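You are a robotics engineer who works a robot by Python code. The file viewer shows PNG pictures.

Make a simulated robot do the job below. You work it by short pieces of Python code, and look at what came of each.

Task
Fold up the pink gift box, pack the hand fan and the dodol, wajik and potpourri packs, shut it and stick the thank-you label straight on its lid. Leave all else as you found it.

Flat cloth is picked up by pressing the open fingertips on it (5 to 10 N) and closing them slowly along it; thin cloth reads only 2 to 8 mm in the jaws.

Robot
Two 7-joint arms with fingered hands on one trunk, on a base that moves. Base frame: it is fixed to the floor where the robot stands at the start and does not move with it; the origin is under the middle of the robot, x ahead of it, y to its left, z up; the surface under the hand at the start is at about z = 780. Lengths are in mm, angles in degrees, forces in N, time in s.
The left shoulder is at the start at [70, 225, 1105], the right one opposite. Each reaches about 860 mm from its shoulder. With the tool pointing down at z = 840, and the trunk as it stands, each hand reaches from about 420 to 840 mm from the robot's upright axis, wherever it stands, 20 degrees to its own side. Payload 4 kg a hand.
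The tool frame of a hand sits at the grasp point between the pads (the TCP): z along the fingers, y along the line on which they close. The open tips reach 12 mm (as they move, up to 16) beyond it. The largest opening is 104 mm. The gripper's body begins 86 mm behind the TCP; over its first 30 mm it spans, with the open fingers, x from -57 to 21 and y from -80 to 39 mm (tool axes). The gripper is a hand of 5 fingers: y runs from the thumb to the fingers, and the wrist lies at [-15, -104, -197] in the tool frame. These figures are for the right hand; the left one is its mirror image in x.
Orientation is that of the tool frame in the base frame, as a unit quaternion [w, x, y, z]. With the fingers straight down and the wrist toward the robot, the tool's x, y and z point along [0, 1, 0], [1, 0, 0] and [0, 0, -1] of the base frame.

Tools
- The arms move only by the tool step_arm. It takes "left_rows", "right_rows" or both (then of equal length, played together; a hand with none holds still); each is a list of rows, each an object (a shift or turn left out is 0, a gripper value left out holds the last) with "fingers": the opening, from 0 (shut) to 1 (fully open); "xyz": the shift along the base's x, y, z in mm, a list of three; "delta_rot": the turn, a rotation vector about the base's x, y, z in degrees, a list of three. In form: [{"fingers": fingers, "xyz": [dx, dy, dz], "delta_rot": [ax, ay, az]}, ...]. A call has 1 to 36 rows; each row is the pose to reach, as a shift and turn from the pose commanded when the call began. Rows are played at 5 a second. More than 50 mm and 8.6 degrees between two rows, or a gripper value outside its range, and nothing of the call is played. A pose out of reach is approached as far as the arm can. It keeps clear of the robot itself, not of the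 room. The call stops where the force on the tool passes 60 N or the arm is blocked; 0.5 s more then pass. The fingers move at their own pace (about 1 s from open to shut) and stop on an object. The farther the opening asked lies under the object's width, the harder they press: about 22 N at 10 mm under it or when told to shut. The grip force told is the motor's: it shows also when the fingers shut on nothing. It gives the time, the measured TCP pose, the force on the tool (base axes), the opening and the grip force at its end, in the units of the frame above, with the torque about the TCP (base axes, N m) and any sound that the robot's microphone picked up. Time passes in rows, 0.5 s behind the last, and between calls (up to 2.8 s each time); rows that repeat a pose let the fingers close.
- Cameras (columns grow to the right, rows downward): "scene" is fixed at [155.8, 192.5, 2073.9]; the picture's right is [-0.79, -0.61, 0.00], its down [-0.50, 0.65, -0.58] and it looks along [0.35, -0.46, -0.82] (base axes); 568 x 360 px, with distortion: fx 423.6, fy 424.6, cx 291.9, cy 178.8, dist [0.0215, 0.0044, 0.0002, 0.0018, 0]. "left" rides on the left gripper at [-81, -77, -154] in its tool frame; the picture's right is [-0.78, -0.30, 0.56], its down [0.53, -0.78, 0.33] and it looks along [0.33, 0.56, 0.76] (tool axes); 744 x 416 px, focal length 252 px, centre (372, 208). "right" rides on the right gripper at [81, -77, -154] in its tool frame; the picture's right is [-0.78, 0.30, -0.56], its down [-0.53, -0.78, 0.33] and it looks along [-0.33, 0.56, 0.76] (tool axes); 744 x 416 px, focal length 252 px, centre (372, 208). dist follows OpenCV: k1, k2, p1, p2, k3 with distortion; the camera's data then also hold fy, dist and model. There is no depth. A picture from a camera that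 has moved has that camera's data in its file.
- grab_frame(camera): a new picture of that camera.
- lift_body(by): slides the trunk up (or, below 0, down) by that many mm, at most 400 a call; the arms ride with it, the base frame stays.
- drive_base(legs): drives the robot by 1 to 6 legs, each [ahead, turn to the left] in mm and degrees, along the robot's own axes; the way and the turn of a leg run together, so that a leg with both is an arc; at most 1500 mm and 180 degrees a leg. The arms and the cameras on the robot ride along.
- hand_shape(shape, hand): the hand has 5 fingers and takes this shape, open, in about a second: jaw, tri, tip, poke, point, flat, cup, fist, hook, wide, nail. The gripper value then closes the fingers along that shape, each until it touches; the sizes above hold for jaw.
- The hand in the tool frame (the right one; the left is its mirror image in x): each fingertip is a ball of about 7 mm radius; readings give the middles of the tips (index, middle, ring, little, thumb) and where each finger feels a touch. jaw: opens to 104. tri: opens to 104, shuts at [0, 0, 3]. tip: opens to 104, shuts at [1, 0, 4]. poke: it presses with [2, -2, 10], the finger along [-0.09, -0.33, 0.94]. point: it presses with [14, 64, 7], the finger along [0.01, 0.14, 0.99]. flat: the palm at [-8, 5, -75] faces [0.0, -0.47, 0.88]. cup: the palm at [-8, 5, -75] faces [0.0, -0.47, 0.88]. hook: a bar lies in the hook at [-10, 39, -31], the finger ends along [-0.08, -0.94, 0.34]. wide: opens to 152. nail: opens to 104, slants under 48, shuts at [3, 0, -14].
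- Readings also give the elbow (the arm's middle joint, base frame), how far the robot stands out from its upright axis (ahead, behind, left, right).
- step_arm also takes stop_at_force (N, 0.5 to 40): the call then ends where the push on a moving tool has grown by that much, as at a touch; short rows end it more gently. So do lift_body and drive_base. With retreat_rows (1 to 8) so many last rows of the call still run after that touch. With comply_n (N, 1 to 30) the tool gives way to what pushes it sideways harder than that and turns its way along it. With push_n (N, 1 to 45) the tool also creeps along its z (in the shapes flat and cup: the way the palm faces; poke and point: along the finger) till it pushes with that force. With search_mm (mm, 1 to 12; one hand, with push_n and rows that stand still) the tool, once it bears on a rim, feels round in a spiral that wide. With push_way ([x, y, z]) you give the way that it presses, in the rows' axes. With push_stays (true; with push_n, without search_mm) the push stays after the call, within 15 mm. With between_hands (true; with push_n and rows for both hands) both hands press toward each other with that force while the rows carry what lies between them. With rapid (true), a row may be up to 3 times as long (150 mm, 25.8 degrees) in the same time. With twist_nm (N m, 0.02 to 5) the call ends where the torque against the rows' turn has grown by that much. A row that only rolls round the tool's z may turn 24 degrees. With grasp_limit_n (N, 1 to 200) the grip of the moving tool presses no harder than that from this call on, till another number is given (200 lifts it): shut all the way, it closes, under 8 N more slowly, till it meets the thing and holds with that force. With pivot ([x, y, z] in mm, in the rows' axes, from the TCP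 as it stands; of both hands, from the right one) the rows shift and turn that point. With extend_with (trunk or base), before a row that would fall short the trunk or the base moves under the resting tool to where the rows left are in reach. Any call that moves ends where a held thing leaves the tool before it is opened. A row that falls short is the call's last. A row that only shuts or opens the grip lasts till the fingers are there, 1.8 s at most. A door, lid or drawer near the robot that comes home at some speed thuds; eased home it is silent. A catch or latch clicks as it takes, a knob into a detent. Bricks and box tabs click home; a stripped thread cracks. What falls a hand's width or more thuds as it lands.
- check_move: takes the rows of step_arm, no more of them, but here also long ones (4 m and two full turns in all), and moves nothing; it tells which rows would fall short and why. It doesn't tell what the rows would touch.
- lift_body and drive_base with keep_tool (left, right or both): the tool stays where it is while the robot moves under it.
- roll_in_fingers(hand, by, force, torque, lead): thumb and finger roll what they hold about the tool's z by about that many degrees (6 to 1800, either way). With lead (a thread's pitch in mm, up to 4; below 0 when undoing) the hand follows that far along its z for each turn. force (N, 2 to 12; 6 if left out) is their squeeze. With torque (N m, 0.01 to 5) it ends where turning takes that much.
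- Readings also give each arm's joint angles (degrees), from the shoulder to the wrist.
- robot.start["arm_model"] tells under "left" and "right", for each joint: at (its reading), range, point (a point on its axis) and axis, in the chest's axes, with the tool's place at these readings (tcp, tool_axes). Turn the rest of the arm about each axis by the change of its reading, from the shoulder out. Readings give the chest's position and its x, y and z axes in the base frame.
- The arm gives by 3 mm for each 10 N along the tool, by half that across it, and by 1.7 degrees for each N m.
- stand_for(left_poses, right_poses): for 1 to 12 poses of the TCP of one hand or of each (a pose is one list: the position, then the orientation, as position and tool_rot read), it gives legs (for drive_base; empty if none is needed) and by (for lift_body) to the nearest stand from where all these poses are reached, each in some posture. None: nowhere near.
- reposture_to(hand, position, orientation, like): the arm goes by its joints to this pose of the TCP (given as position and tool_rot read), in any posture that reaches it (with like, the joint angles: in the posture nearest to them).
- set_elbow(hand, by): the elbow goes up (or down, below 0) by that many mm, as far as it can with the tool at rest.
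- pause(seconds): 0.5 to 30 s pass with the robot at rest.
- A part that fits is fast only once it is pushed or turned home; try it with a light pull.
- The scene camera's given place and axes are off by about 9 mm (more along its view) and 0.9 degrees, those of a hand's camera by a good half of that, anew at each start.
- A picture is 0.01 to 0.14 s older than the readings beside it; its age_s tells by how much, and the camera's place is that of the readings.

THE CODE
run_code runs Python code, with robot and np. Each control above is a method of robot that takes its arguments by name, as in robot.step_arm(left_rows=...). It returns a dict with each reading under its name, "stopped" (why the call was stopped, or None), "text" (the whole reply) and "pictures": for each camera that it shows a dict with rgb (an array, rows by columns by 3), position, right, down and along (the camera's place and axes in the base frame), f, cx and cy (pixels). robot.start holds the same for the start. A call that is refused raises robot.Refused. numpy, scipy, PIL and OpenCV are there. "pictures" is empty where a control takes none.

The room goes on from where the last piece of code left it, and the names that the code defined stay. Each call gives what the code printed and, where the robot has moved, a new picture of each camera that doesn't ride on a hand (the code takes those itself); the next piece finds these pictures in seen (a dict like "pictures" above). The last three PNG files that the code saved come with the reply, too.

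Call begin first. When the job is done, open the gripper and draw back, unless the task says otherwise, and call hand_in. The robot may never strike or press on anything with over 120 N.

Request:
begin()

```text
The code runs in /workdir/runs/start0.
t: 0.0
left_position: [556.3, 69.6, 985.8]
left_tool_rot: [0.0, 0.707, 0.707, 0.001]
left_wrist_force: [0.3, 0.2, 0.1]
left_moment: [-0.01, 0.02, -0.02]
left_grip_width: 103.7
left_gripper_force: 0.0
left_shape: jaw
left_fingertips: [[-5.8, 57.9, 3.0], [11.3, 59.2, 3.9], [27.9, 60.3, 0.0], [42.6, 57.4, -19.4], [-0.5, -58.6, 2.6]]
left_joint angles: [63.1, 14.5, -41.3, 106.7, 30.5, -115.1, 49.1]
left_elbow: [364.2, 294.9, 972.5]
right_position: [421.4, -355.0, 985.9]
right_tool_rot: [0.001, 0.707, 0.708, 0.0]
right_wrist_force: [0.2, -0.4, -0.4]
right_moment: [-0.02, 0.0, -0.01]
right_grip_width: 103.7
right_gripper_force: 0.1
right_shape: jaw
right_fingertips: [[6.2, 57.5, 3.8], [-10.3, 59.1, 4.0], [-27.9, 59.5, 0.2], [-42.9, 56.9, -19.3], [0.7, -59.3, 2.3]]
right_joint angles: [12.2, 120.1, -11.4, 131.9, 86.7, -43.5, 47.1]
right_elbow: [54.9, -509.4, 1266.5]
trunk travel left (down, up): [-600.0, 340.0]
robot x, y, heading: [0.0, -0.1, -0.0]
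stands out: [632.0, 270.0, 366.0, 593.0]
chest position: [-0.4, 0.0, 1104.9]
chest axes: [[1.0, 0.0, -0.0002], [0.0, 1.0, 0.0001], [0.0002, -0.0001, 1.0]]
at 0 s; pictures: scene
```

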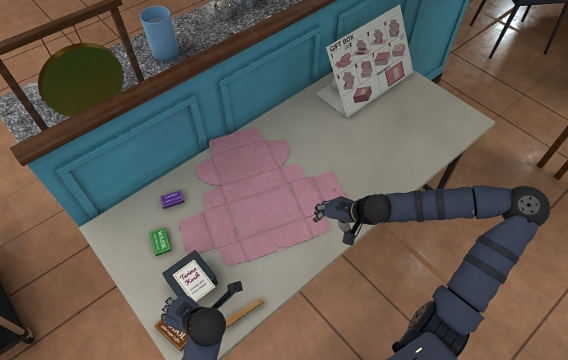

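```python
from PIL import Image
import cv2, json
print(robot.start.keys())
print(robot.start['arm_model'])
def save(p,name,s=2):
    im=Image.fromarray(p['rgb']); im=im.resize((int(im.width*s),int(im.height*s)),Image.LANCZOS); im.save(name)
pics={}
for c in ['scene','left','right']:
    r=robot.grab_frame(camera=c)
    p=r['pictures'][c]; pics[c]=p
    print(c,{k:v for k,v in p.items() if k!='rgb'})
    save(p,c+'.png',3 if c=='scene' else 2)
```

```text
dict_keys(['stopped', 'text', 't', 'left_position', 'left_tool_rot', 'left_wrist_force', 'left_moment', 'left_grip_width', 'left_gripper_force', 'left_shape', 'left_fingertips', 'left_joint angles', 'left_elbow', 'right_position', 'right_tool_rot', 'right_wrist_force', 'right_moment', 'right_grip_width', 'right_gripper_force', 'right_shape', 'right_fingertips', 'right_joint angles', 'right_elbow', 'trunk travel left (down, up)', 'robot x, y, heading', 'stands out', 'chest position', 'chest axes', 'pictures', 'arm_model'])
{'left': {'at': [63.14, 14.47, -41.3, 106.69, 30.49, -115.15, 49.07], 'range': [[-66.0, 170.0], [-23.0, 147.0], [-147.0, 147.0], [2.0, 144.0], [-164.0, 164.0], [-115.0, 115.0], [-172.0, 172.0]], 'point': [[69.8, 155.1, 0.1], [69.8, 225.1, 0.0], [155.4, 249.9, -43.2], [364.6, 294.8, -132.4], [405.6, 228.1, -68.2], [451.6, 84.0, 78.6], [484.7, 84.0, 34.7]], 'axis': [[0.0, -1.0, 0.0001], [0.4516, 0.0001, 0.8922], [-0.8639, -0.2498, 0.4373], [-0.1305, -0.7276, -0.6735], [-0.2179, 0.6838, -0.6964], [-0.6032, -0.6553, -0.4546], [-0.6019, 0.0, 0.7986]], 'slides': [False, False, False, False, False, False, False], 'tcp': [556.0, 68.9, -118.7], 'tool_axes': [[-0.0001, 1.0, -0.0001], [1.0, 0.0001, 0.0001], [0.0001, -0.0001, -1.0]]}, 'right': {'at': [12.19, 120.07, -11.41, 131.88, 86.66, -43.5, 47.13], 'range': [[-66.0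, 170.0], [-23.0, 147.0], [-147.0, 147.0], [2.0, 144.0], [-164.0, 164.0], [-115.0, 115.0], [-172.0, 172.0]], 'point': [[69.8, -154.9, 0.1], [69.8, -224.9, 0.1], [59.4, -310.5, 48.6], [54.8, -512.4, 162.6], [146.9, -476.6, 140.9], [317.9, -370.4, 78.2], [351.0, -370.4, 34.3]], 'axis': [[0.0, -1.0, 0.0001], [-0.9774, 0.0, -0.2113], [-0.1059, -0.8653, 0.4899], [0.0142, 0.4913, 0.8709], [0.8109, 0.5039, -0.2975], [0.5848, -0.6806, 0.4414], [0.602, -0.0006, -0.7985]], 'slides': [False, False, False, False, False, False, False], 'tcp': [422.4, -355.5, -119.0], 'tool_axes': [[0.0007, 1.0, -0.0003], [1.0, -0.0007, 0.0002], [0.0002, -0.0003, -1.0]]}}
scene {'position': array([ 155.8,  192.5, 2073.9]), 'right': array([-0.7925, -0.6098,  0.    ]), 'down': array([-0.4977,  0.6468, -0.5779]), 'along': array([ 0.3524, -0.458 , -0.8161]), 'f': 423.6, 'cx': 291.9, 'cy': 178.8, 'fy': 424.6, 'dist': array([0.0215, 0.0044, 0.0002, 0.0018, 0.    ]), 'model': 'radial', 'age_s': 0.094}
left {'position': array([ 478.6,  -12.9, 1140.1]), 'right': array([-0.2952, -0.7763, -0.5569]), 'down': array([-0.7774,  0.5341, -0.3323]), 'along': array([ 0.5555,  0.3348, -0.7612]), 'f': 252.1, 'cx': 372.0, 'cy': 208.0, 'age_s': 0.093}
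right {'position': array([ 345.6, -274. , 1139.6]), 'right': array([ 0.2957, -0.7763,  0.5568]), 'down': array([-0.7778, -0.534 , -0.3314]), 'along': array([ 0.5545, -0.3351, -0.7617]), 'f': 252.1, 'cx': 372.0, 'cy': 208.0, 'age_s': 0.07}
at 0 s; pictures: scene.png, left.png, right.png
```

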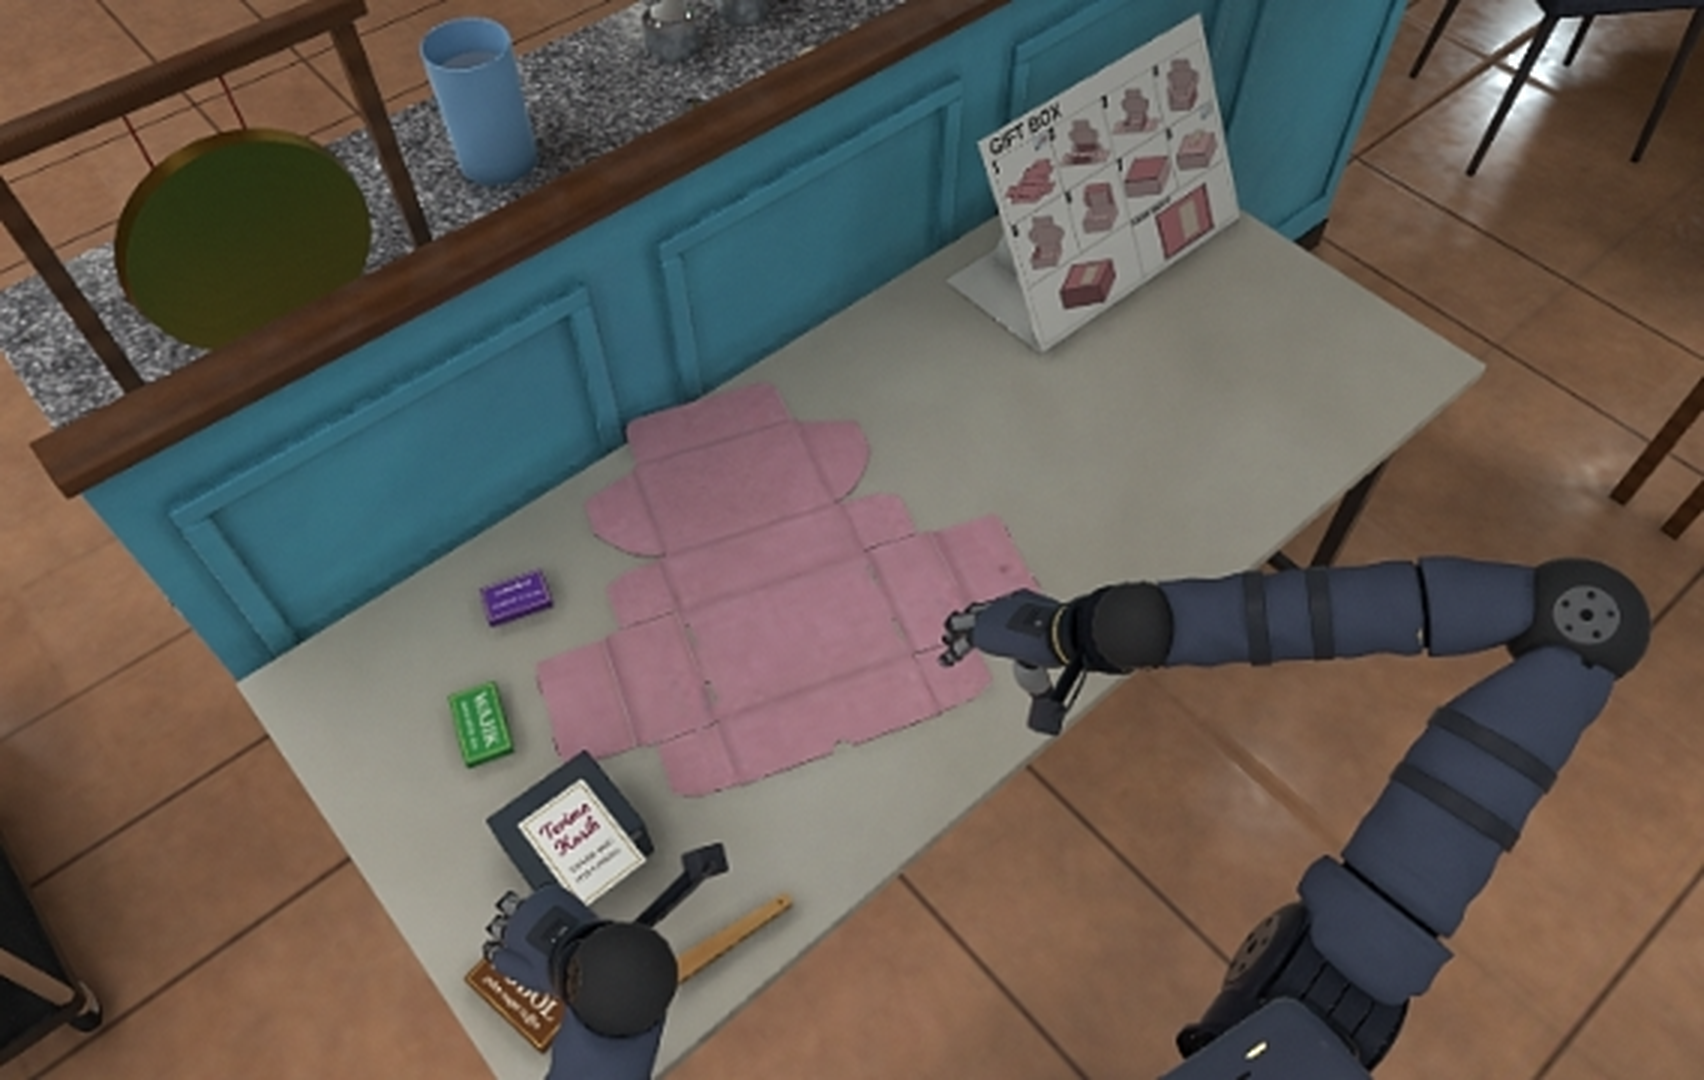

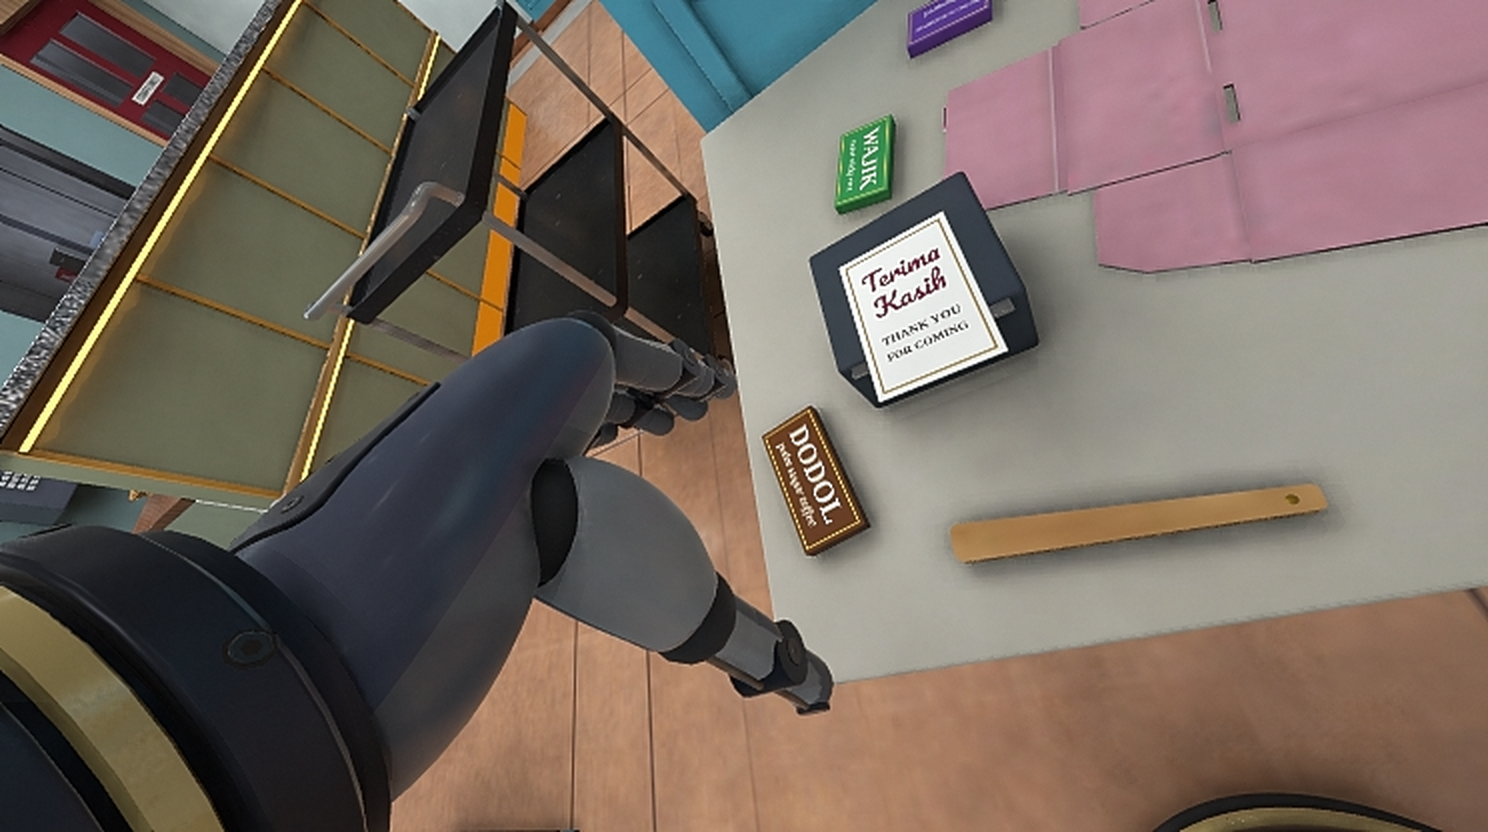

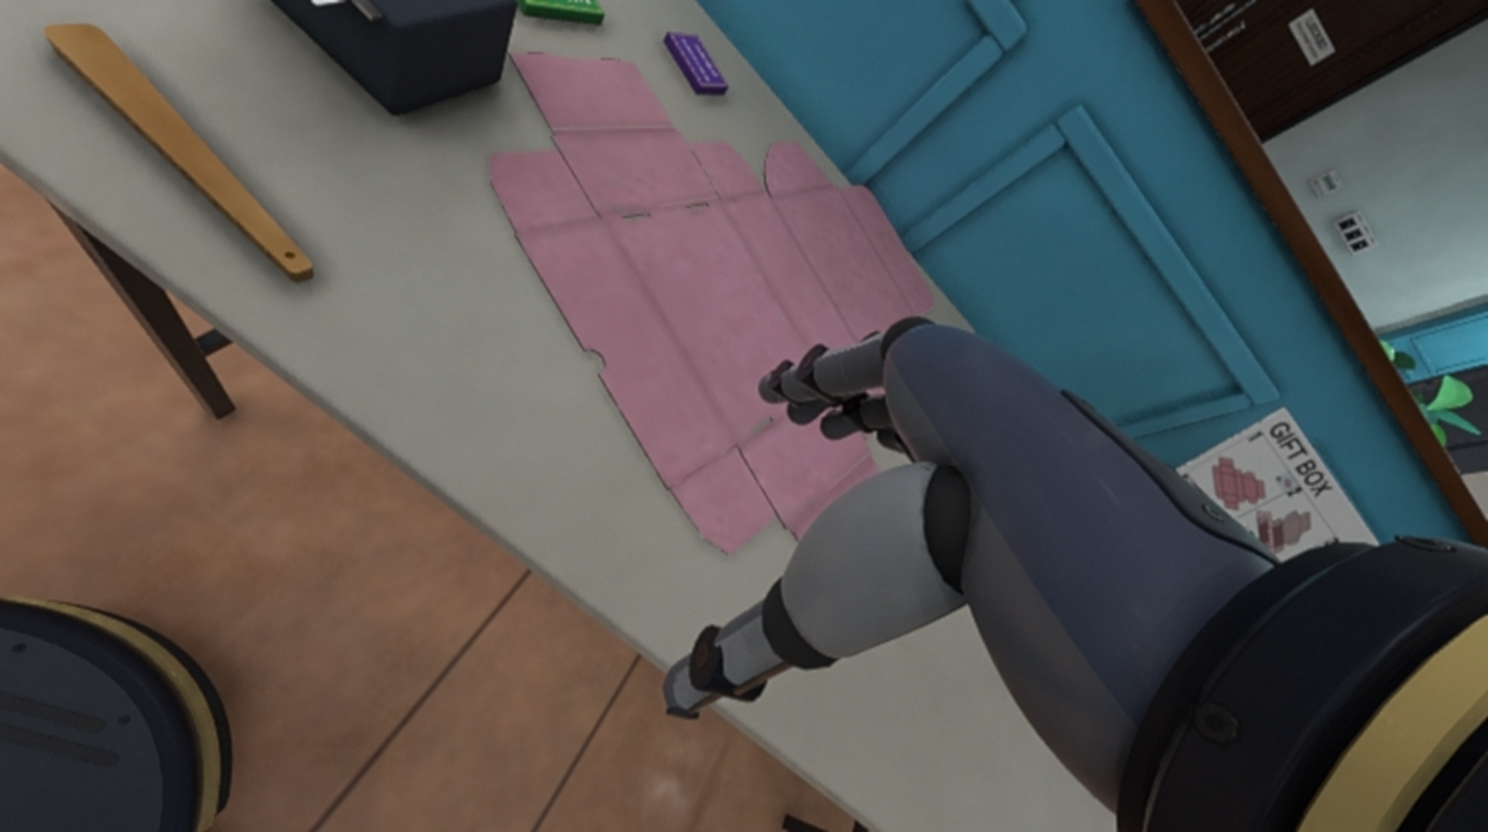

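```python
from scipy.spatial.transform import Rotation as Rot
np.set_printoptions(precision=1,suppress=True,linewidth=150)
def camR(p): return np.array([p['right'],p['down'],p['along']],float)
def camK(p): return np.array([[p['f'],0,p['cx']],[0,p.get('fy',p['f']),p['cy']],[0,0,1.]])
def proj(p,P):
    P=np.asarray(P,float).reshape(-1,3)
    X=(P-np.asarray(p['position']))@camR(p).T
    z=np.maximum(X[:,2],1e-3)
    x=X[:,0]/z;y=X[:,1]/z
    if 'dist' in p and p['dist'] is not None:
        k1,k2,p1,p2,k3=p['dist'];r2=x*x+y*y;f=1+k1*r2+k2*r2**2+k3*r2**3
        x,y=x*f+2*p1*x*y+p2*(r2+2*x*x),y*f+p1*(r2+2*y*y)+2*p2*x*y
    return np.c_[p['f']*x+p['cx'],p.get('fy',p['f'])*y+p['cy']]
def ray(p,uv):
    uv=np.asarray(uv,float).reshape(1,1,2)
    d=np.asarray(p['dist'],float) if 'dist' in p else np.zeros(5)
    n=cv2.undistortPoints(uv,camK(p),d).ravel()
    v=np.array([n[0],n[1],1.])@camR(p)
    return v/np.linalg.norm(v)
def bp(p,uv,z=780):
    v=ray(p,uv);o=np.asarray(p['position'],float)
    return o+v*(z-o[2])/v[2]
def tri(obs):
    A=np.zeros((3,3));b=np.zeros(3)
    for p,uv in obs:
        v=ray(p,uv);M=np.eye(3)-np.outer(v,v);A+=M;b+=M@np.asarray(p['position'],float)
    X=np.linalg.solve(A,b)
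    res=[np.linalg.norm(np.cross(ray(p,uv),X-p['position'])) for p,uv in obs]
    return X,np.array(res)
def topview(p,name,xr=(300,1100),yr=(-750,300),z=780,s=1.5,grid=50):
    # image: up = +x, right = -y
    xs=np.arange(xr[1],xr[0],-1/s);ys=np.arange(yr[1],yr[0],-1/s)
    Y,X=np.meshgrid(ys,xs)
    P=np.stack([X,Y,np.full_like(X,z)],-1).reshape(-1,3)
    uv=proj(p,P).reshape(X.shape+(2,)).astype(np.float32)
    im=cv2.remap(p['rgb'],uv[...,0],uv[...,1],cv2.INTER_CUBIC)
    im=np.ascontiguousarray(im)
    if grid:
        ov=im.copy()
        for x in range(int(np.ceil(xr[0]/grid)*grid),int(xr[1]),grid):
            r=int((xr[1]-x)*s);cv2.line(ov,(0,r),(im.shape[1],r),(255,255,0),1);cv2.putText(im,str(x),(2,r-2),0,0.45,(255,255,255),1);cv2.putText(ov,str(x),(2,r-2),0,0.45,(255,255,255),1)
        for y in range(int(np.ceil(yr[0]/grid)*grid),int(yr[1]),grid):
            c=int((yr[1]-y)*s);cv2.line(ov,(c,0),(c,im.shape[0]),(255,255,0),1);cv2.putText(im,str(y),(c+2,12),0,0.45,(255,255,255),1);cv2.putText(ov,str(y),(c+2,12),0,0.45,(255,255,255),1)
        im=cv2.addWeighted(im,0.7,ov,0.3,0)
    Image.fromarray(im).save(name)
    return im
pics0=dict(pics)
topview(pics['scene'],'top.png',xr=(250,1100),yr=(-1000,300),s=1.3)
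im=Image.fromarray(pics['scene']['rgb']).crop((310,0,430,125)).resize((960,1000),Image.BICUBIC);im.save('card.png')
for uv in [(978/3,140/3),(1043/3,351/3),(1240/3,213/3),(1484/3,368/3),(240/3,683/3)]: print(bp(pics['scene'],uv))
```

```text
[ 1056.9 -1245.7   780. ]
[ 722.4 -924.8  780. ]
[  642.9 -1343.8   780. ]
[  228.2 -1262.7   780. ]
[1168.5   75.4  780. ]
at 0 s; pictures: top.png, card.png
```

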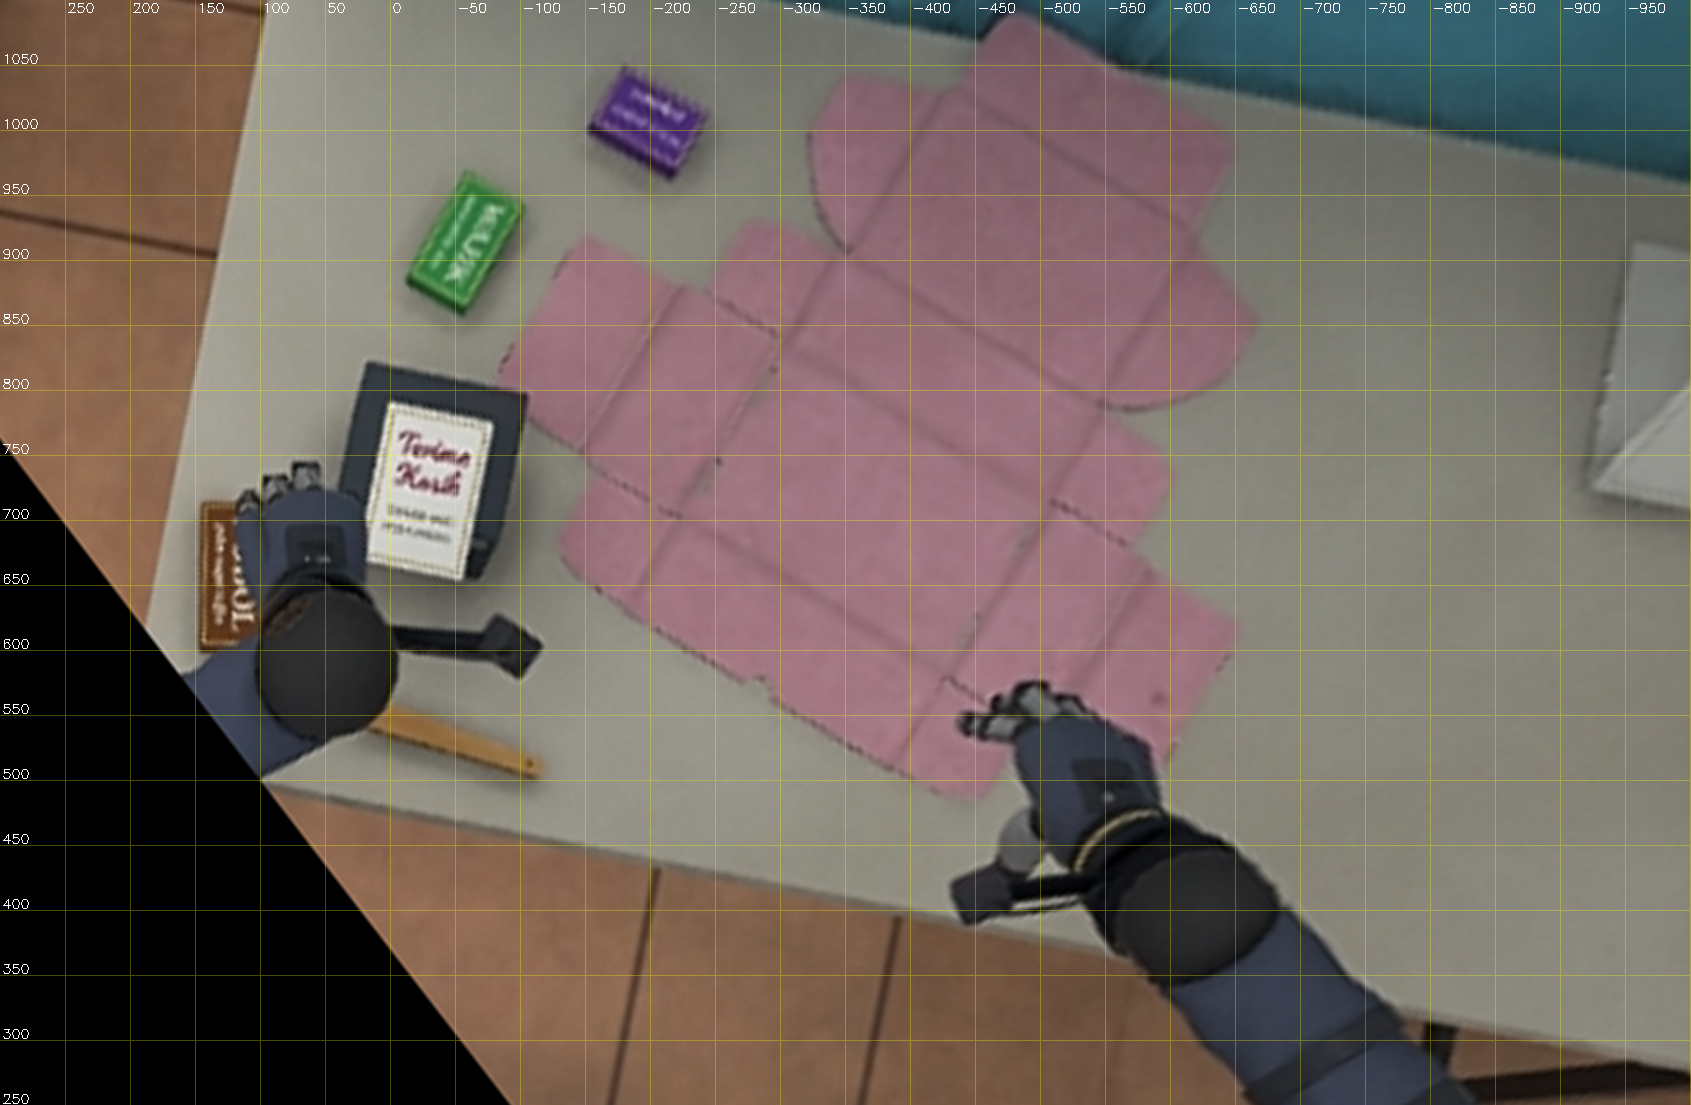

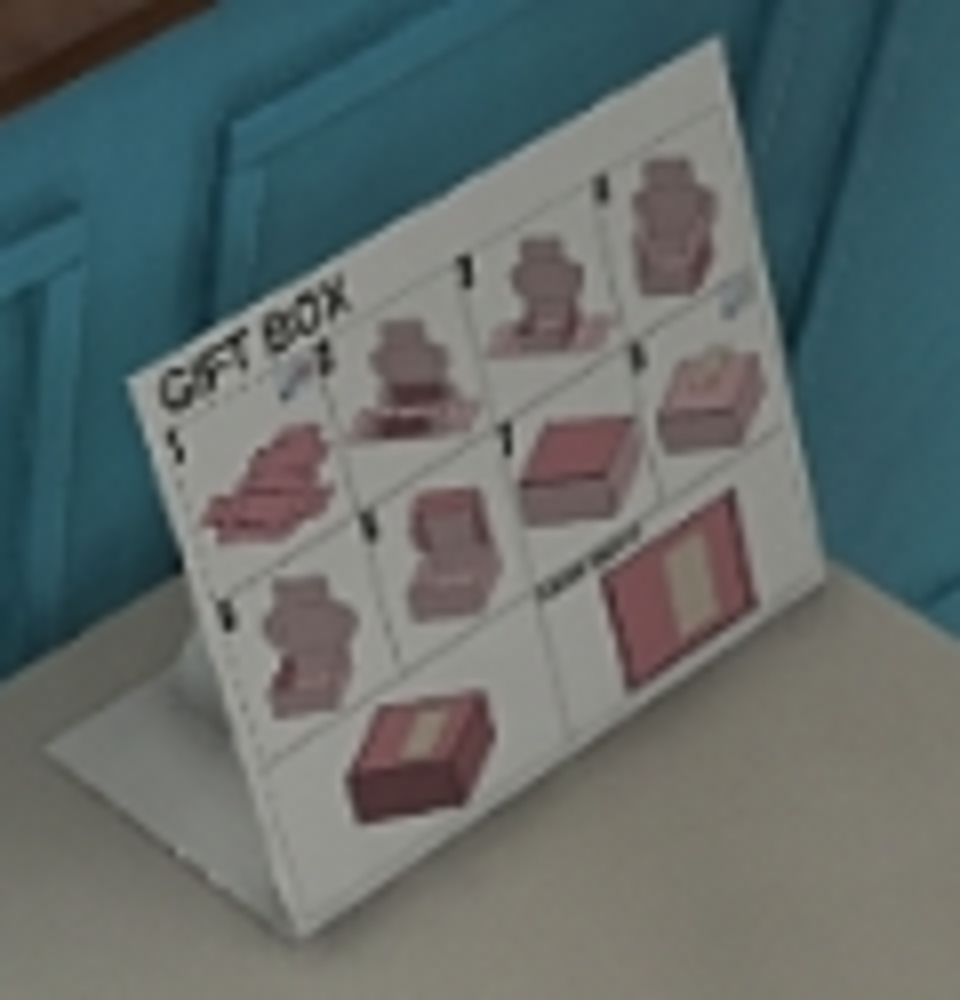

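```python
import time
S=dict(robot.start)
def upd(r):
    global S
    for k,v in r.items():
        if k not in('pictures',): S[k]=v
    return r
def q2R(q): return Rot.from_quat([q[1],q[2],q[3],q[0]]).as_matrix()
def R2q(R):
    q=Rot.from_matrix(R).as_quat(); return [float(q[3]),float(q[0]),float(q[1]),float(q[2])]
def pose(h): return np.array(S[h+'_position'],float),q2R(S[h+'_tool_rot'])
def rv(v): return Rot.from_rotvec(np.radians(v)).as_matrix()
def Rz(a): return rv([0,0,a])
def unit(v): v=np.asarray(v,float); return v/np.linalg.norm(v)
RD=np.array([[0,1,0],[1,0,0],[0,0,-1.]])
CAM={'left':(np.array([-81,-77,-154.]),np.array([[-0.78,-0.30,0.56],[0.53,-0.78,0.33],[0.33,0.56,0.76]])),
     'right':(np.array([81,-77,-154.]),np.array([[-0.78,0.30,-0.56],[-0.53,-0.78,0.33],[-0.33,0.56,0.76]]))}
for h in CAM:
    p,R=pose(h); c=pics0[h]
    CAM[h]=(R.T@(c['position']-p), camR(c)@R); print(CAM[h])
def lookpose(h,campos,target,roll=0,up=(0,0,1)):
    a=unit(np.array(target,float)-campos); r=unit(np.cross(a,up)); d=np.cross(a,r)
    W=np.array([r,d,a]); W=(rv(a*roll)@W.T).T
    R=W.T@CAM[h][1]; U,_,Vt=np.linalg.svd(R);R=U@Vt
    return np.array(campos,float)-R@CAM[h][0],R
def mkrows(p0,R0,way,step=40,ang=7.5,n=None):
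    # way: list of (p,R[,fingers])
    rows=[];pa,Ra=p0,R0
    for i,w in enumerate(way):
        pb=np.array(w[0],float) if w[0] is not None else pa; Rb=w[1] if w[1] is not None else Ra
        d=Rot.from_matrix(Rb@Ra.T).as_rotvec()
        k=max(1,int(np.ceil(np.linalg.norm(pb-pa)/step-1e-6)),int(np.ceil(np.degrees(np.linalg.norm(d))/ang-1e-6)))
        if n is not None: k=n[i]
        for j in range(1,k+1):
            p=pa+(pb-pa)*j/k; R=Rot.from_rotvec(d*j/k).as_matrix()@Ra
            row={'xyz':[float(x) for x in p-p0],'delta_rot':[float(x) for x in np.degrees(Rot.from_matrix(R@R0.T).as_rotvec())]}
            if len(w)>2 and w[2] is not None: row['fingers']=float(w[2])
            rows.append(row)
        pa,Ra=pb,Rb
    return rows
def chk(h,way,**k):
    rows=mkrows(*pose(h),way,step=1e5,ang=170)
    r=robot.check_move(**{h+'_rows':rows}); return r['text']
def shot(c,name=None,s=2):
    p=robot.grab_frame(camera=c)['pictures'][c]
    if name is not False: save(p,name or c+'.png',3 if c=='scene' and s==2 else s)
    return p
for roll in [-60,-30,0,30,60]:
    p,R=lookpose('right',np.array([330,-880,1080.]),[730,-1130,930],roll)
    print(roll,p,chk('right',[(p,R)]))
```

```text
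(array([ -82.3,  -77.5, -154.5]), array([[-0.8, -0.3,  0.6],
       [ 0.5, -0.8,  0.3],
       [ 0.3,  0.6,  0.8]]))
(array([  80.9,  -75.5, -153.9]), array([[-0.8,  0.3, -0.6],
       [-0.5, -0.8,  0.3],
       [-0.3,  0.6,  0.8]]))
-60 [ 459.8 -997.  1006.5] right hand would fall short: row 1 (row 1: the arm is stretched; short by 143.0 mm and 7.0 degrees; no clear posture reaches the last pose from here; with extend_with the robot looks for a place from which the rows are in reach)
right fingertips at the last pose, as now bent (base frame): [[514.0, -989.0, 1028.0], [515.0, -1006.0, 1032.0], [511.0, -1021.0, 1041.0], [500.0, -1030.0, 1060.0], [409.0, -1002.0, 978.0]]
-30 [ 463.4 -983.9  994.3] right hand would fall short: row 1 (row 1: the arm is stretched; short by 137.0 mm and 10.0 degrees; no clear posture reaches the last pose from here; with extend_with the robot looks for a place from which the rows are in reach)
right fingertips at the last pose, as now bent (base frame): [[510.0, -996.0, 1029.0], [507.0, -1013.0, 1025.0], [501.0, -1029.0, 1026.0], [483.0, -1042.0, 1036.0], [423.0, -967.0, 956.0]]
0 [ 471.6 -968.2  990. ] right hand would fall short: row 1 (row 1: joint 5 at its end (1 is at the shoulder); short by 151.0 mm and 16.0 degrees; no clear posture reaches the last pose from here; with extend_with the robot looks for a place from which the rows are in reach)
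right fingertips at the last pose, as now bent (base frame): [[505.0, -1002.0, 1025.0], [502.0, -1015.0, 1015.0], [494.0, -1028.0, 1007.0], [473.0, -1041.0, 1007.0], [445.0, -930.0, 955.0]]
30 [ 482.2 -954.   994.6] right hand would fall short: row 1 (row 1: joint 3, 5 at its end (1 is at the shoulder); short by 139.0 mm and 21.0 degrees; no clear posture reaches the last pose from here; with extend_with the robot looks for a place from which the rows are in reach)
right fingertips at the last pose, as now bent (base frame): [[501.0, -1005.0, 1019.0], [500.0, -1012.0, 1003.0], [493.0, -1019.0, 989.0], [472.0, -1026.0, 979.0], [471.0, -901.0, 974.0]]
60 [ 492.3 -945.3 1007. ] right hand would fall short: row 1 (row 1: joint 3, 5 at its end (1 is at the shoulder); short by 125.0 mm and 25.0 degrees; no clear posture reaches the last pose from here; with extend_with the robot looks for a place from which the rows are in reach)
right fingertips at the last pose, as now bent (base frame): [[499.0, -1004.0, 1011.0], [501.0, -1004.0, 994.0], [498.0, -1004.0, 976.0], [480.0, -1002.0, 960.0], [493.0, -887.0, 1010.0]]
at 0 s; pictures: scene
```

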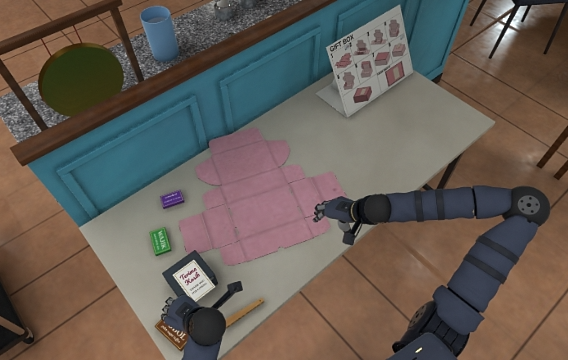

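```python
AM=robot.start['arm_model']
for h in CAM:
    CAM[h]=(np.array([81. if h=='right' else -81.,-77,-154.]),CAM[h][1])
def _rod(a,t):
    K=np.array([[0,-a[2],a[1]],[a[2],0,-a[0]],[-a[1],a[0],0]]);return np.eye(3)+np.sin(t)*K+(1-np.cos(t))*K@K
_AM={h:dict(at=np.array(AM[h]['at']),rng=np.array(AM[h]['range']),pt=np.array(AM[h]['point']),ax=np.array([unit(a) for a in AM[h]['axis']]),tcp=np.array(AM[h]['tcp']),R=np.array(AM[h]['tool_axes']).T) for h in AM}
def fkc(h,q):
    m=_AM[h];R=np.eye(3);t=np.zeros(3);pts=[];axs=[]
    for i in range(7):
        pts.append(R@m['pt'][i]+t);axs.append(R@m['ax'][i])
        Ri=_rod(m['ax'][i],np.radians(q[i]-m['at'][i]))
        t=t+R@(m['pt'][i]-Ri@m['pt'][i]);R=R@Ri
    return R@m['tcp']+t,R@m['R'],np.array(pts),np.array(axs)
def chest(): return np.array(S['chest position'],float),np.array(S['chest axes'],float).T
def ik(h,p,R,q0=None,ch=None,it=60,marg=3):
    c,C=ch or chest(); pc=C.T@(np.array(p,float)-c);Rc=C.T@R
    m=_AM[h];q=np.array(q0 if q0 is not None else S[h+'_joint angles'],float)
    lo,hi=m['rng'][:,0]+marg,m['rng'][:,1]-marg;q=np.clip(q,lo,hi)
    for k in range(it):
        pp,RR,pts,axs=fkc(h,q)
        e=np.r_[pc-pp,200*Rot.from_matrix(Rc@RR.T).as_rotvec()]
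        if np.linalg.norm(e)<0.3: break
        J=np.vstack([np.cross(axs,pp-pts).T,200*axs.T])
        n=np.linalg.norm(e); e2=e*min(1,80/n)
        act=np.ones(7)
        for _ in range(2):
            Ja=J*act
            dq=np.degrees(Ja.T@np.linalg.solve(Ja@Ja.T+100*np.eye(6),e2))
            bad=((q<=lo+1e-6)&(dq<0))|((q>=hi-1e-6)&(dq>0))
            if not bad.any(): break
            act[bad]=0
        q=np.clip(q+dq,lo,hi)
    return q,np.linalg.norm(e),c+(C@pts.T).T
for uv in [(1620/3,500/3),(1670/3,535/3),(1475/3,172/3),(1320/3,570/3)]: print(bp(pics['scene'],uv,0))
for h in ['left','right']:
    q,e,pts=ik(h,*pose(h));print(q,e,pts)
```

```text
[  -84.5 -1959.1     0. ]
[ -191.1 -1932.      0. ]
[  548.3 -2753.7     0. ]
[  314.3 -1437.3     0. ]
[  67.    18.4  -46.8  106.7   36.4 -111.9   54.1] 0.010973660197364427 [[  69.4  155.1 1105. ]
 [  69.4  225.1 1104.9]
 [ 155.9  256.5 1068.3]
 [ 367.2  315.7  993.5]
 [ 407.5  243.1 1051.5]
 [ 451.6   84.4 1183. ]
 [ 484.8   84.5 1139.1]]
[ 12.4 120.1 -11.5 132.1  86.5 -43.4  47.2] 0.008208385565791072 [[  69.4 -154.9 1105. ]
 [  69.4 -224.9 1105. ]
 [  58.8 -310.5 1153.5]
 [  53.9 -512.3 1267.6]
 [ 145.9 -476.3 1245.8]
 [ 316.7 -369.9 1183. ]
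 [ 349.9 -369.9 1139.1]]
at 0 s; pictures: none, as the robot has not moved
```

```python
def brief(r,hs=('left','right')):
    s='t=%.1f stop=%s'%(r['t'],r['stopped'])
    for h in hs:
        s+='\n %s p=%s F=%s M=%s w=%s g=%s'%(h[0],r[h+'_position'],r[h+'_wrist_force'],r[h+'_moment'],r[h+'_grip_width'],r[h+'_gripper_force'])
    print(s)
r=upd(robot.drive_base(legs=[[0,-101],[600,0]]));print(r['text'])
for roll in [-90,-60,-30,0,30,60]:
    p,R=lookpose('left',np.array([450,-1080,1040.]),[730,-1135,930],roll)
    q,e,pts=ik('left',p,R)
    print(roll,p,q,round(e,1))
```

```text
t: 7.9
left_position: [-199.2, -1162.8, 985.6]
left_tool_rot: [0.0, 0.993, -0.117, 0.0]
left_wrist_force: [-0.5, 1.1, 0.6]
left_moment: [-0.03, -0.01, 0.0]
left_grip_width: 103.7
left_gripper_force: 0.0
left_shape: jaw
left_fingertips: [[-5.8, 57.9, 3.0], [11.3, 59.2, 3.9], [27.9, 60.3, 0.0], [42.6, 57.4, -19.4], [-0.5, -58.6, 2.6]]
left_joint angles: [63.1, 14.4, -41.3, 106.7, 30.5, -115.1, 49.1]
left_elbow: [63.9, -1027.6, 974.1]
right_position: [-582.3, -934.5, 984.6]
right_tool_rot: [0.0, 0.993, -0.116, 0.0]
right_wrist_force: [-0.4, 0.5, -0.4]
right_moment: [-0.04, 0.02, 0.01]
right_grip_width: 103.7
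right_gripper_force: 0.0
right_shape: jaw
right_fingertips: [[6.2, 57.5, 3.8], [-10.3, 59.1, 4.0], [-27.9, 59.5, 0.2], [-42.9, 56.9, -19.3], [0.7, -59.3, 2.3]]
right_joint angles: [12.2, 120.0, -11.4, 131.8, 86.7, -43.5, 47.0]
right_elbow: [-652.4, -545.1, 1264.9]
trunk travel left (down, up): [-600.0, 340.0]
robot x, y, heading: [-138.4, -607.3, -103.3]
stands out: [632.0, 270.0, 365.0, 593.0]
chest position: [-138.1, -607.0, 1104.9]
chest axes: [[-0.231, -0.973, 0.0005], [0.973, -0.231, 0.0001], [0.0, 0.0005, 1.0]]
-90 [  614.6 -1147.5   972.5] [ 112.1   82.7 -144.    73.4   17.6  -87.3 -118.6] 0.0
-60 [  609.5 -1141.6   956.4] [ -1.8  43.7  35.   82.9 -42.9 -65.3 165.4] 0.0
-30 [  607.5 -1128.3   944.8] [-29.2  54.4  39.9  90.7 -24.8 -63.9 149.1] 0.1
0 [  609.2 -1111.1   940.5] [ 41.  110.3 -81.3  94.9   1.  -59.1 168.4] 0.0
30 [  614.2 -1094.5   944.9] [ 53.1 115.4 -83.5  94.5  12.  -45.5 123.6] 0.0
60 [  621.1 -1083.1   956.8] [ 52.  115.8 -74.7  89.6  36.7 -42.2  71.5] 0.1
at 8 s; pictures: scene
```

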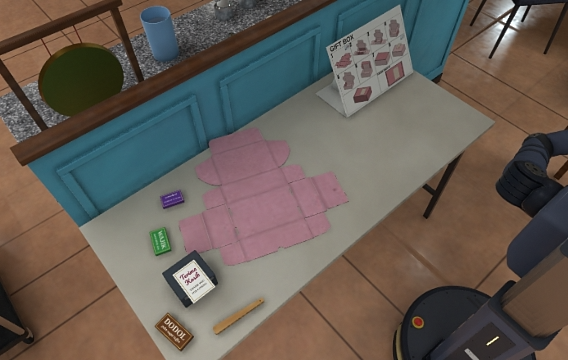

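```python
pics0['scene_clear']=seen['scene']
def lookpose2(h,campos,target,px,roll=0,up=(0,0,1)):
    # target appears at pixel px
    a=unit(np.array(target,float)-campos); r=unit(np.cross(a,up)); d=np.cross(a,r)
    W=np.array([r,d,a]); W=(rv(a*roll)@W.T).T
    v=unit([(px[0]-372)/252,(px[1]-208)/252,1])
    ax=np.cross([0,0,1],v); Q=Rot.from_rotvec(unit(ax)*np.arcsin(np.linalg.norm(ax))).as_matrix() if np.linalg.norm(ax)>1e-6 else np.eye(3)
    W=Q@W
    R=W.T@CAM[h][1]; U,_,Vt=np.linalg.svd(R);R=U@Vt
    return np.array(campos,float)-R@CAM[h][0],R
for roll in [-60,-30,0,30,60,90]:
    p,R=lookpose2('left',np.array([420,-1080,1040.]),[730,-1135,930],(500,200),roll)
    q,e,pts=ik('left',p,R)
    print(roll,p,q,round(e,1),pts[3])
p,R=lookpose2('left',np.array([420,-1080,1040.]),[730,-1135,930],(500,200),0)
print(chk('left',[(p,R)]))
```

```text
-60 [  545.1 -1094.2   897.4] [ -11.6   54.6   24.8   94.9  -12.9 -102.5  169. ] 0.0 [ 335.6 -771.6  920.7]
-30 [  558.4 -1050.3   912.9] [ 109.1  105.4 -126.9  102.3   11.4 -102.3  169. ] 0.2 [ 393.3 -738.6 1069.9]
0 [  575.9 -1021.7   947.8] [ 113.8  115.6 -121.8  107.2   -2.6  -98.4  127.3] 0.0 [ 387.4 -688.2 1044. ]
30 [  592.9 -1016.    992.8] [ 101.5  117.2 -106.6  108.4   -2.1  -89.6   95.5] 0.3 [ 388.8 -669.9 1072.6]
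60 [  604.8 -1034.8  1035.8] [ 97.2 115.6 -96.3 105.4   1.9 -80.2  61. ] 0.1 [ 391.2 -677.3 1087.1]
90 [  608.5 -1073.1  1065.3] [ 95.8 109.9 -89.7  99.2   9.1 -73.6  25.8] 0.0 [ 394.8 -709.7 1095.5]
left hand would fall short: row 1 (row 1: joint 4, 6 at its end (1 is at the shoulder); short by 506.0 mm and 81.0 degrees; another posture of the arm reaches the last pose; with extend_with the robot looks for a place from which the rows are in reach)
left fingertips at the last pose, as now bent (base frame): [[619.0, -1005.0, 984.0], [619.0, -990.0, 975.0], [615.0, -974.0, 970.0], [598.0, -957.0, 973.0], [536.0, -1047.0, 912.0]]
at 8 s; pictures: scene
```

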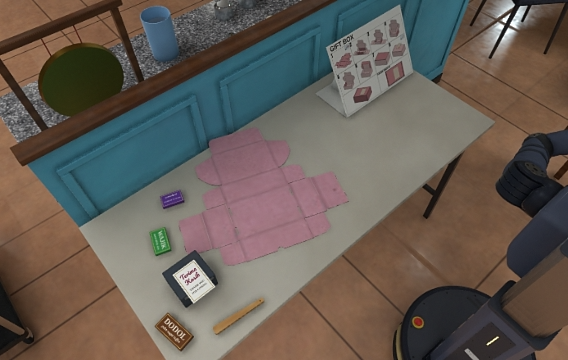

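```python
r=upd(robot.drive_base(legs=[[0,52]]));brief(r);print(r['robot x, y, heading'])
for roll in [-30,0,30,60,90]:
    p,R=lookpose2('left',np.array([400,-1080,1060.]),[730,-1135,930],(480,200),roll)
    q,e,pts=ik('left',p,R)
    print(roll,p,q,round(e,1),pts[3]);print(chk('left',[(p,R)])[:200])
```

```text
t=10.8 stop=None
 l p=[267.0, -995.0, 986.7] F=[-0.6, 0.4, 0.2] M=[0.0, 0.01, 0.0] w=103.7 g=0.0
 r p=[-146.3, -1160.1, 986.1] F=[0.5, -0.4, 0.5] M=[-0.01, -0.04, -0.01] w=103.7 g=0.1
[-136.8, -609.9, -50.8]
-30 [  538.8 -1058.7   931.6] [ 55.6   3.8 -37.   59.3 -39.8 -87.8 132.3] 0.0 [ 267.1 -731.5  932.3]
every row is in reach
left fingertips at the last pose, as now bent (base frame): [[581.0, -1022.0, 948.0], [578.0, -1013.0, 934.0], [572.0, -1001.0, 922.0], [553.0, -987.0, 919.0], [501.0, -1101.0, 9
0 [  554.9 -1031.1   960.9] [ 58.1  14.6 -45.5  70.1 -30.9 -88.5 102.5] 0.0 [ 313.2 -694.1  946.8]
every row is in reach
left fingertips at the last pose, as now bent (base frame): [[600.0, -1015.0, 994.0], [601.0, -1000.0, 985.0], [597.0, -984.0, 980.0], [581.0, -966.0, 983.0], [513.0, -1054.0, 92
30 [  571.7 -1023.7  1000.2] [ 65.6  21.3 -53.   72.8 -20.3 -85.   73.9] 0.2 [ 346.1 -678.3  986.8]
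every row is in reach
left fingertips at the last pose, as now bent (base frame): [[615.0, -1034.0, 1038.0], [618.0, -1017.0, 1038.0], [619.0, -1000.0, 1040.0], [605.0, -982.0, 1051.0], [531.0, -1019.
60 [  584.5 -1038.4  1039. ] [ 75.3  22.  -60.2  67.3  -8.8 -78.3  45.1] 0.1 [ 357.3 -687.8 1035.6]
every row is in reach
left fingertips at the last pose, as now bent (base frame): [[620.0, -1073.0, 1069.0], [627.0, -1059.0, 1076.0], [629.0, -1045.0, 1087.0], [618.0, -1033.0, 1104.0], [551.0, -1007
90 [  590.  -1071.2  1066.8] [ 84.4  16.5 -67.1  53.9   2.9 -70.1  15.2] 0.2 [ 343.1 -720.3 1082. ]
every row is in reach
left fingertips at the last pose, as now bent (base frame): [[616.0, -1122.0, 1078.0], [623.0, -1114.0, 1091.0], [627.0, -1108.0, 1107.0], [616.0, -1102.0, 1128.0], [566.0, -1020
at 11 s; pictures: scene
```

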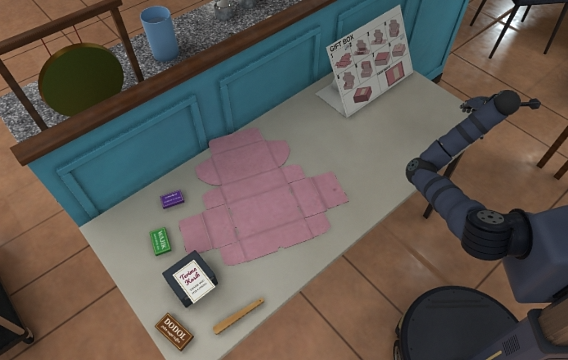

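```python
def play(L=None,Rr=None,quiet=False,**kw):
    a={}
    if L is not None: a['left_rows']=L
    if Rr is not None: a['right_rows']=Rr
    r=upd(robot.step_arm(**a,**kw))
    if not quiet: brief(r,[h for h,x in(('left',L),('right',Rr)) if x is not None])
    if r['stopped'] and not quiet: print('   ',[l for l in r['text'].split('\n') if not l.startswith(('left_','right_','t:','trunk','robot x','stands','chest'))])
    return r
def go(h,way,step=40,ang=7.5,hold=0,quiet=False,**kw):
    if isinstance(way,tuple): way=[way]
    p0,R0=pose(h)
    rows=mkrows(p0,R0,way,step,ang)
    rows+= [dict(rows[-1]) for _ in range(hold)]
    off=np.zeros(3);Ro=np.eye(3)
    while rows:
        ch=rows[:36];rows=rows[36:]
        out=[]
        for w in ch:
            o=dict(w);o['xyz']=[float(x) for x in np.array(w['xyz'])-off];o['delta_rot']=[float(x) for x in np.degrees(Rot.from_matrix(rv(w['delta_rot'])@Ro.T).as_rotvec())];out.append(o)
        r=play(out if h=='left' else None,out if h=='right' else None,quiet=quiet,**kw)
        if r['stopped']: break
        off=np.array(ch[-1]['xyz']);Ro=rv(ch[-1]['delta_rot'])
    return r
p,R=lookpose2('left',np.array([400,-1080,1060.]),[730,-1135,930],(480,200),30)
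r=go('left',(p,R),stop_at_force=None) if False else go('left',(p,R))
c=shot('left');pics0['card1']=c
```

```text
t=13.1 stop=None
 l p=[571.4, -1025.9, 1000.5] F=[1.1, 0.1, -0.2] M=[-0.03, 0.03, -0.01] w=103.7 g=0.1
at 13 s; pictures: scene, left.png
```

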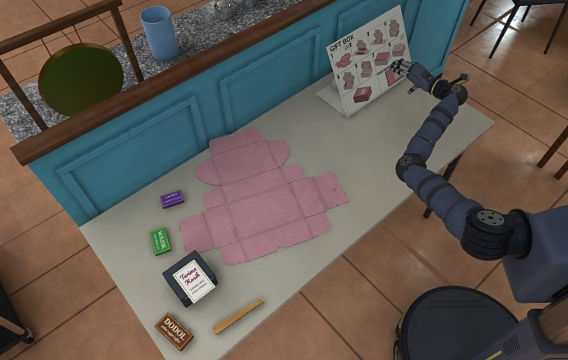

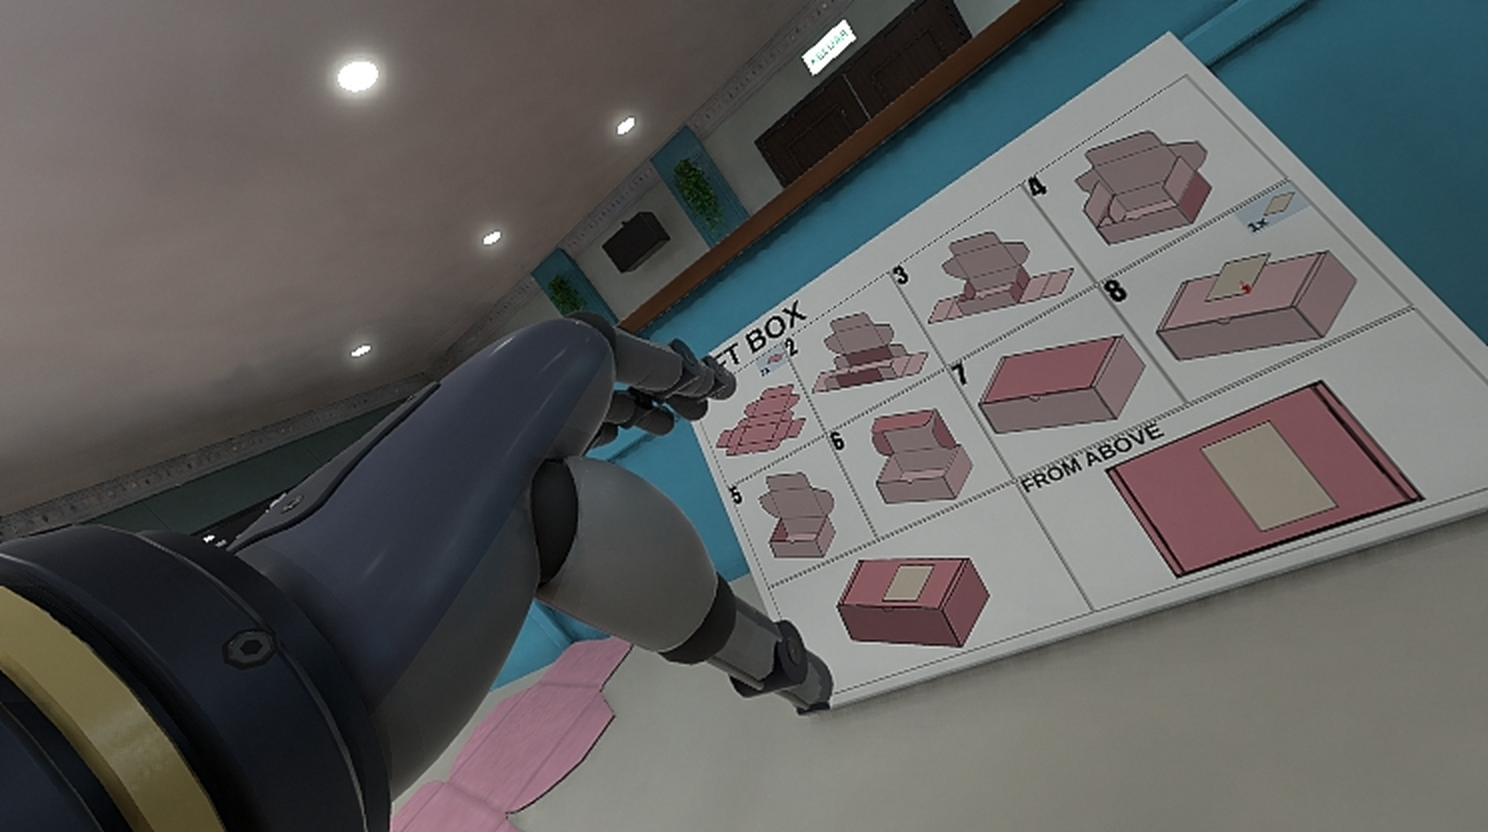

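```python
p,R=lookpose2('left',np.array([490,-1010,1030.]),[770,-1040,950],(540,200),20)
print(p,chk('left',[(p,R)]))
r=go('left',(p,R))
c=shot('left');pics0['card2']=c
src=np.float32([[690,415],[1170,33],[1530,505],[830,708]])/2
im=Image.fromarray(pics0['card1']['rgb']).crop((340,40,744,340)).resize((1616,1200),Image.BICUBIC);im.save('card.png')
```

```text
[ 649.3 -915.6  986.3] every row is in reach
left fingertips at the last pose, as now bent (base frame): [[687.0, -907.0, 1030.0], [686.0, -890.0, 1028.0], [681.0, -873.0, 1028.0], [663.0, -859.0, 1034.0], [617.0, -925.0, 938.0]]
t=14.4 stop=None
 l p=[651.3, -915.4, 984.3] F=[0.3, -0.1, -0.8] M=[0.0, -0.04, 0.02] w=103.7 g=0.1
at 14 s; pictures: scene, left.png, card.png
```

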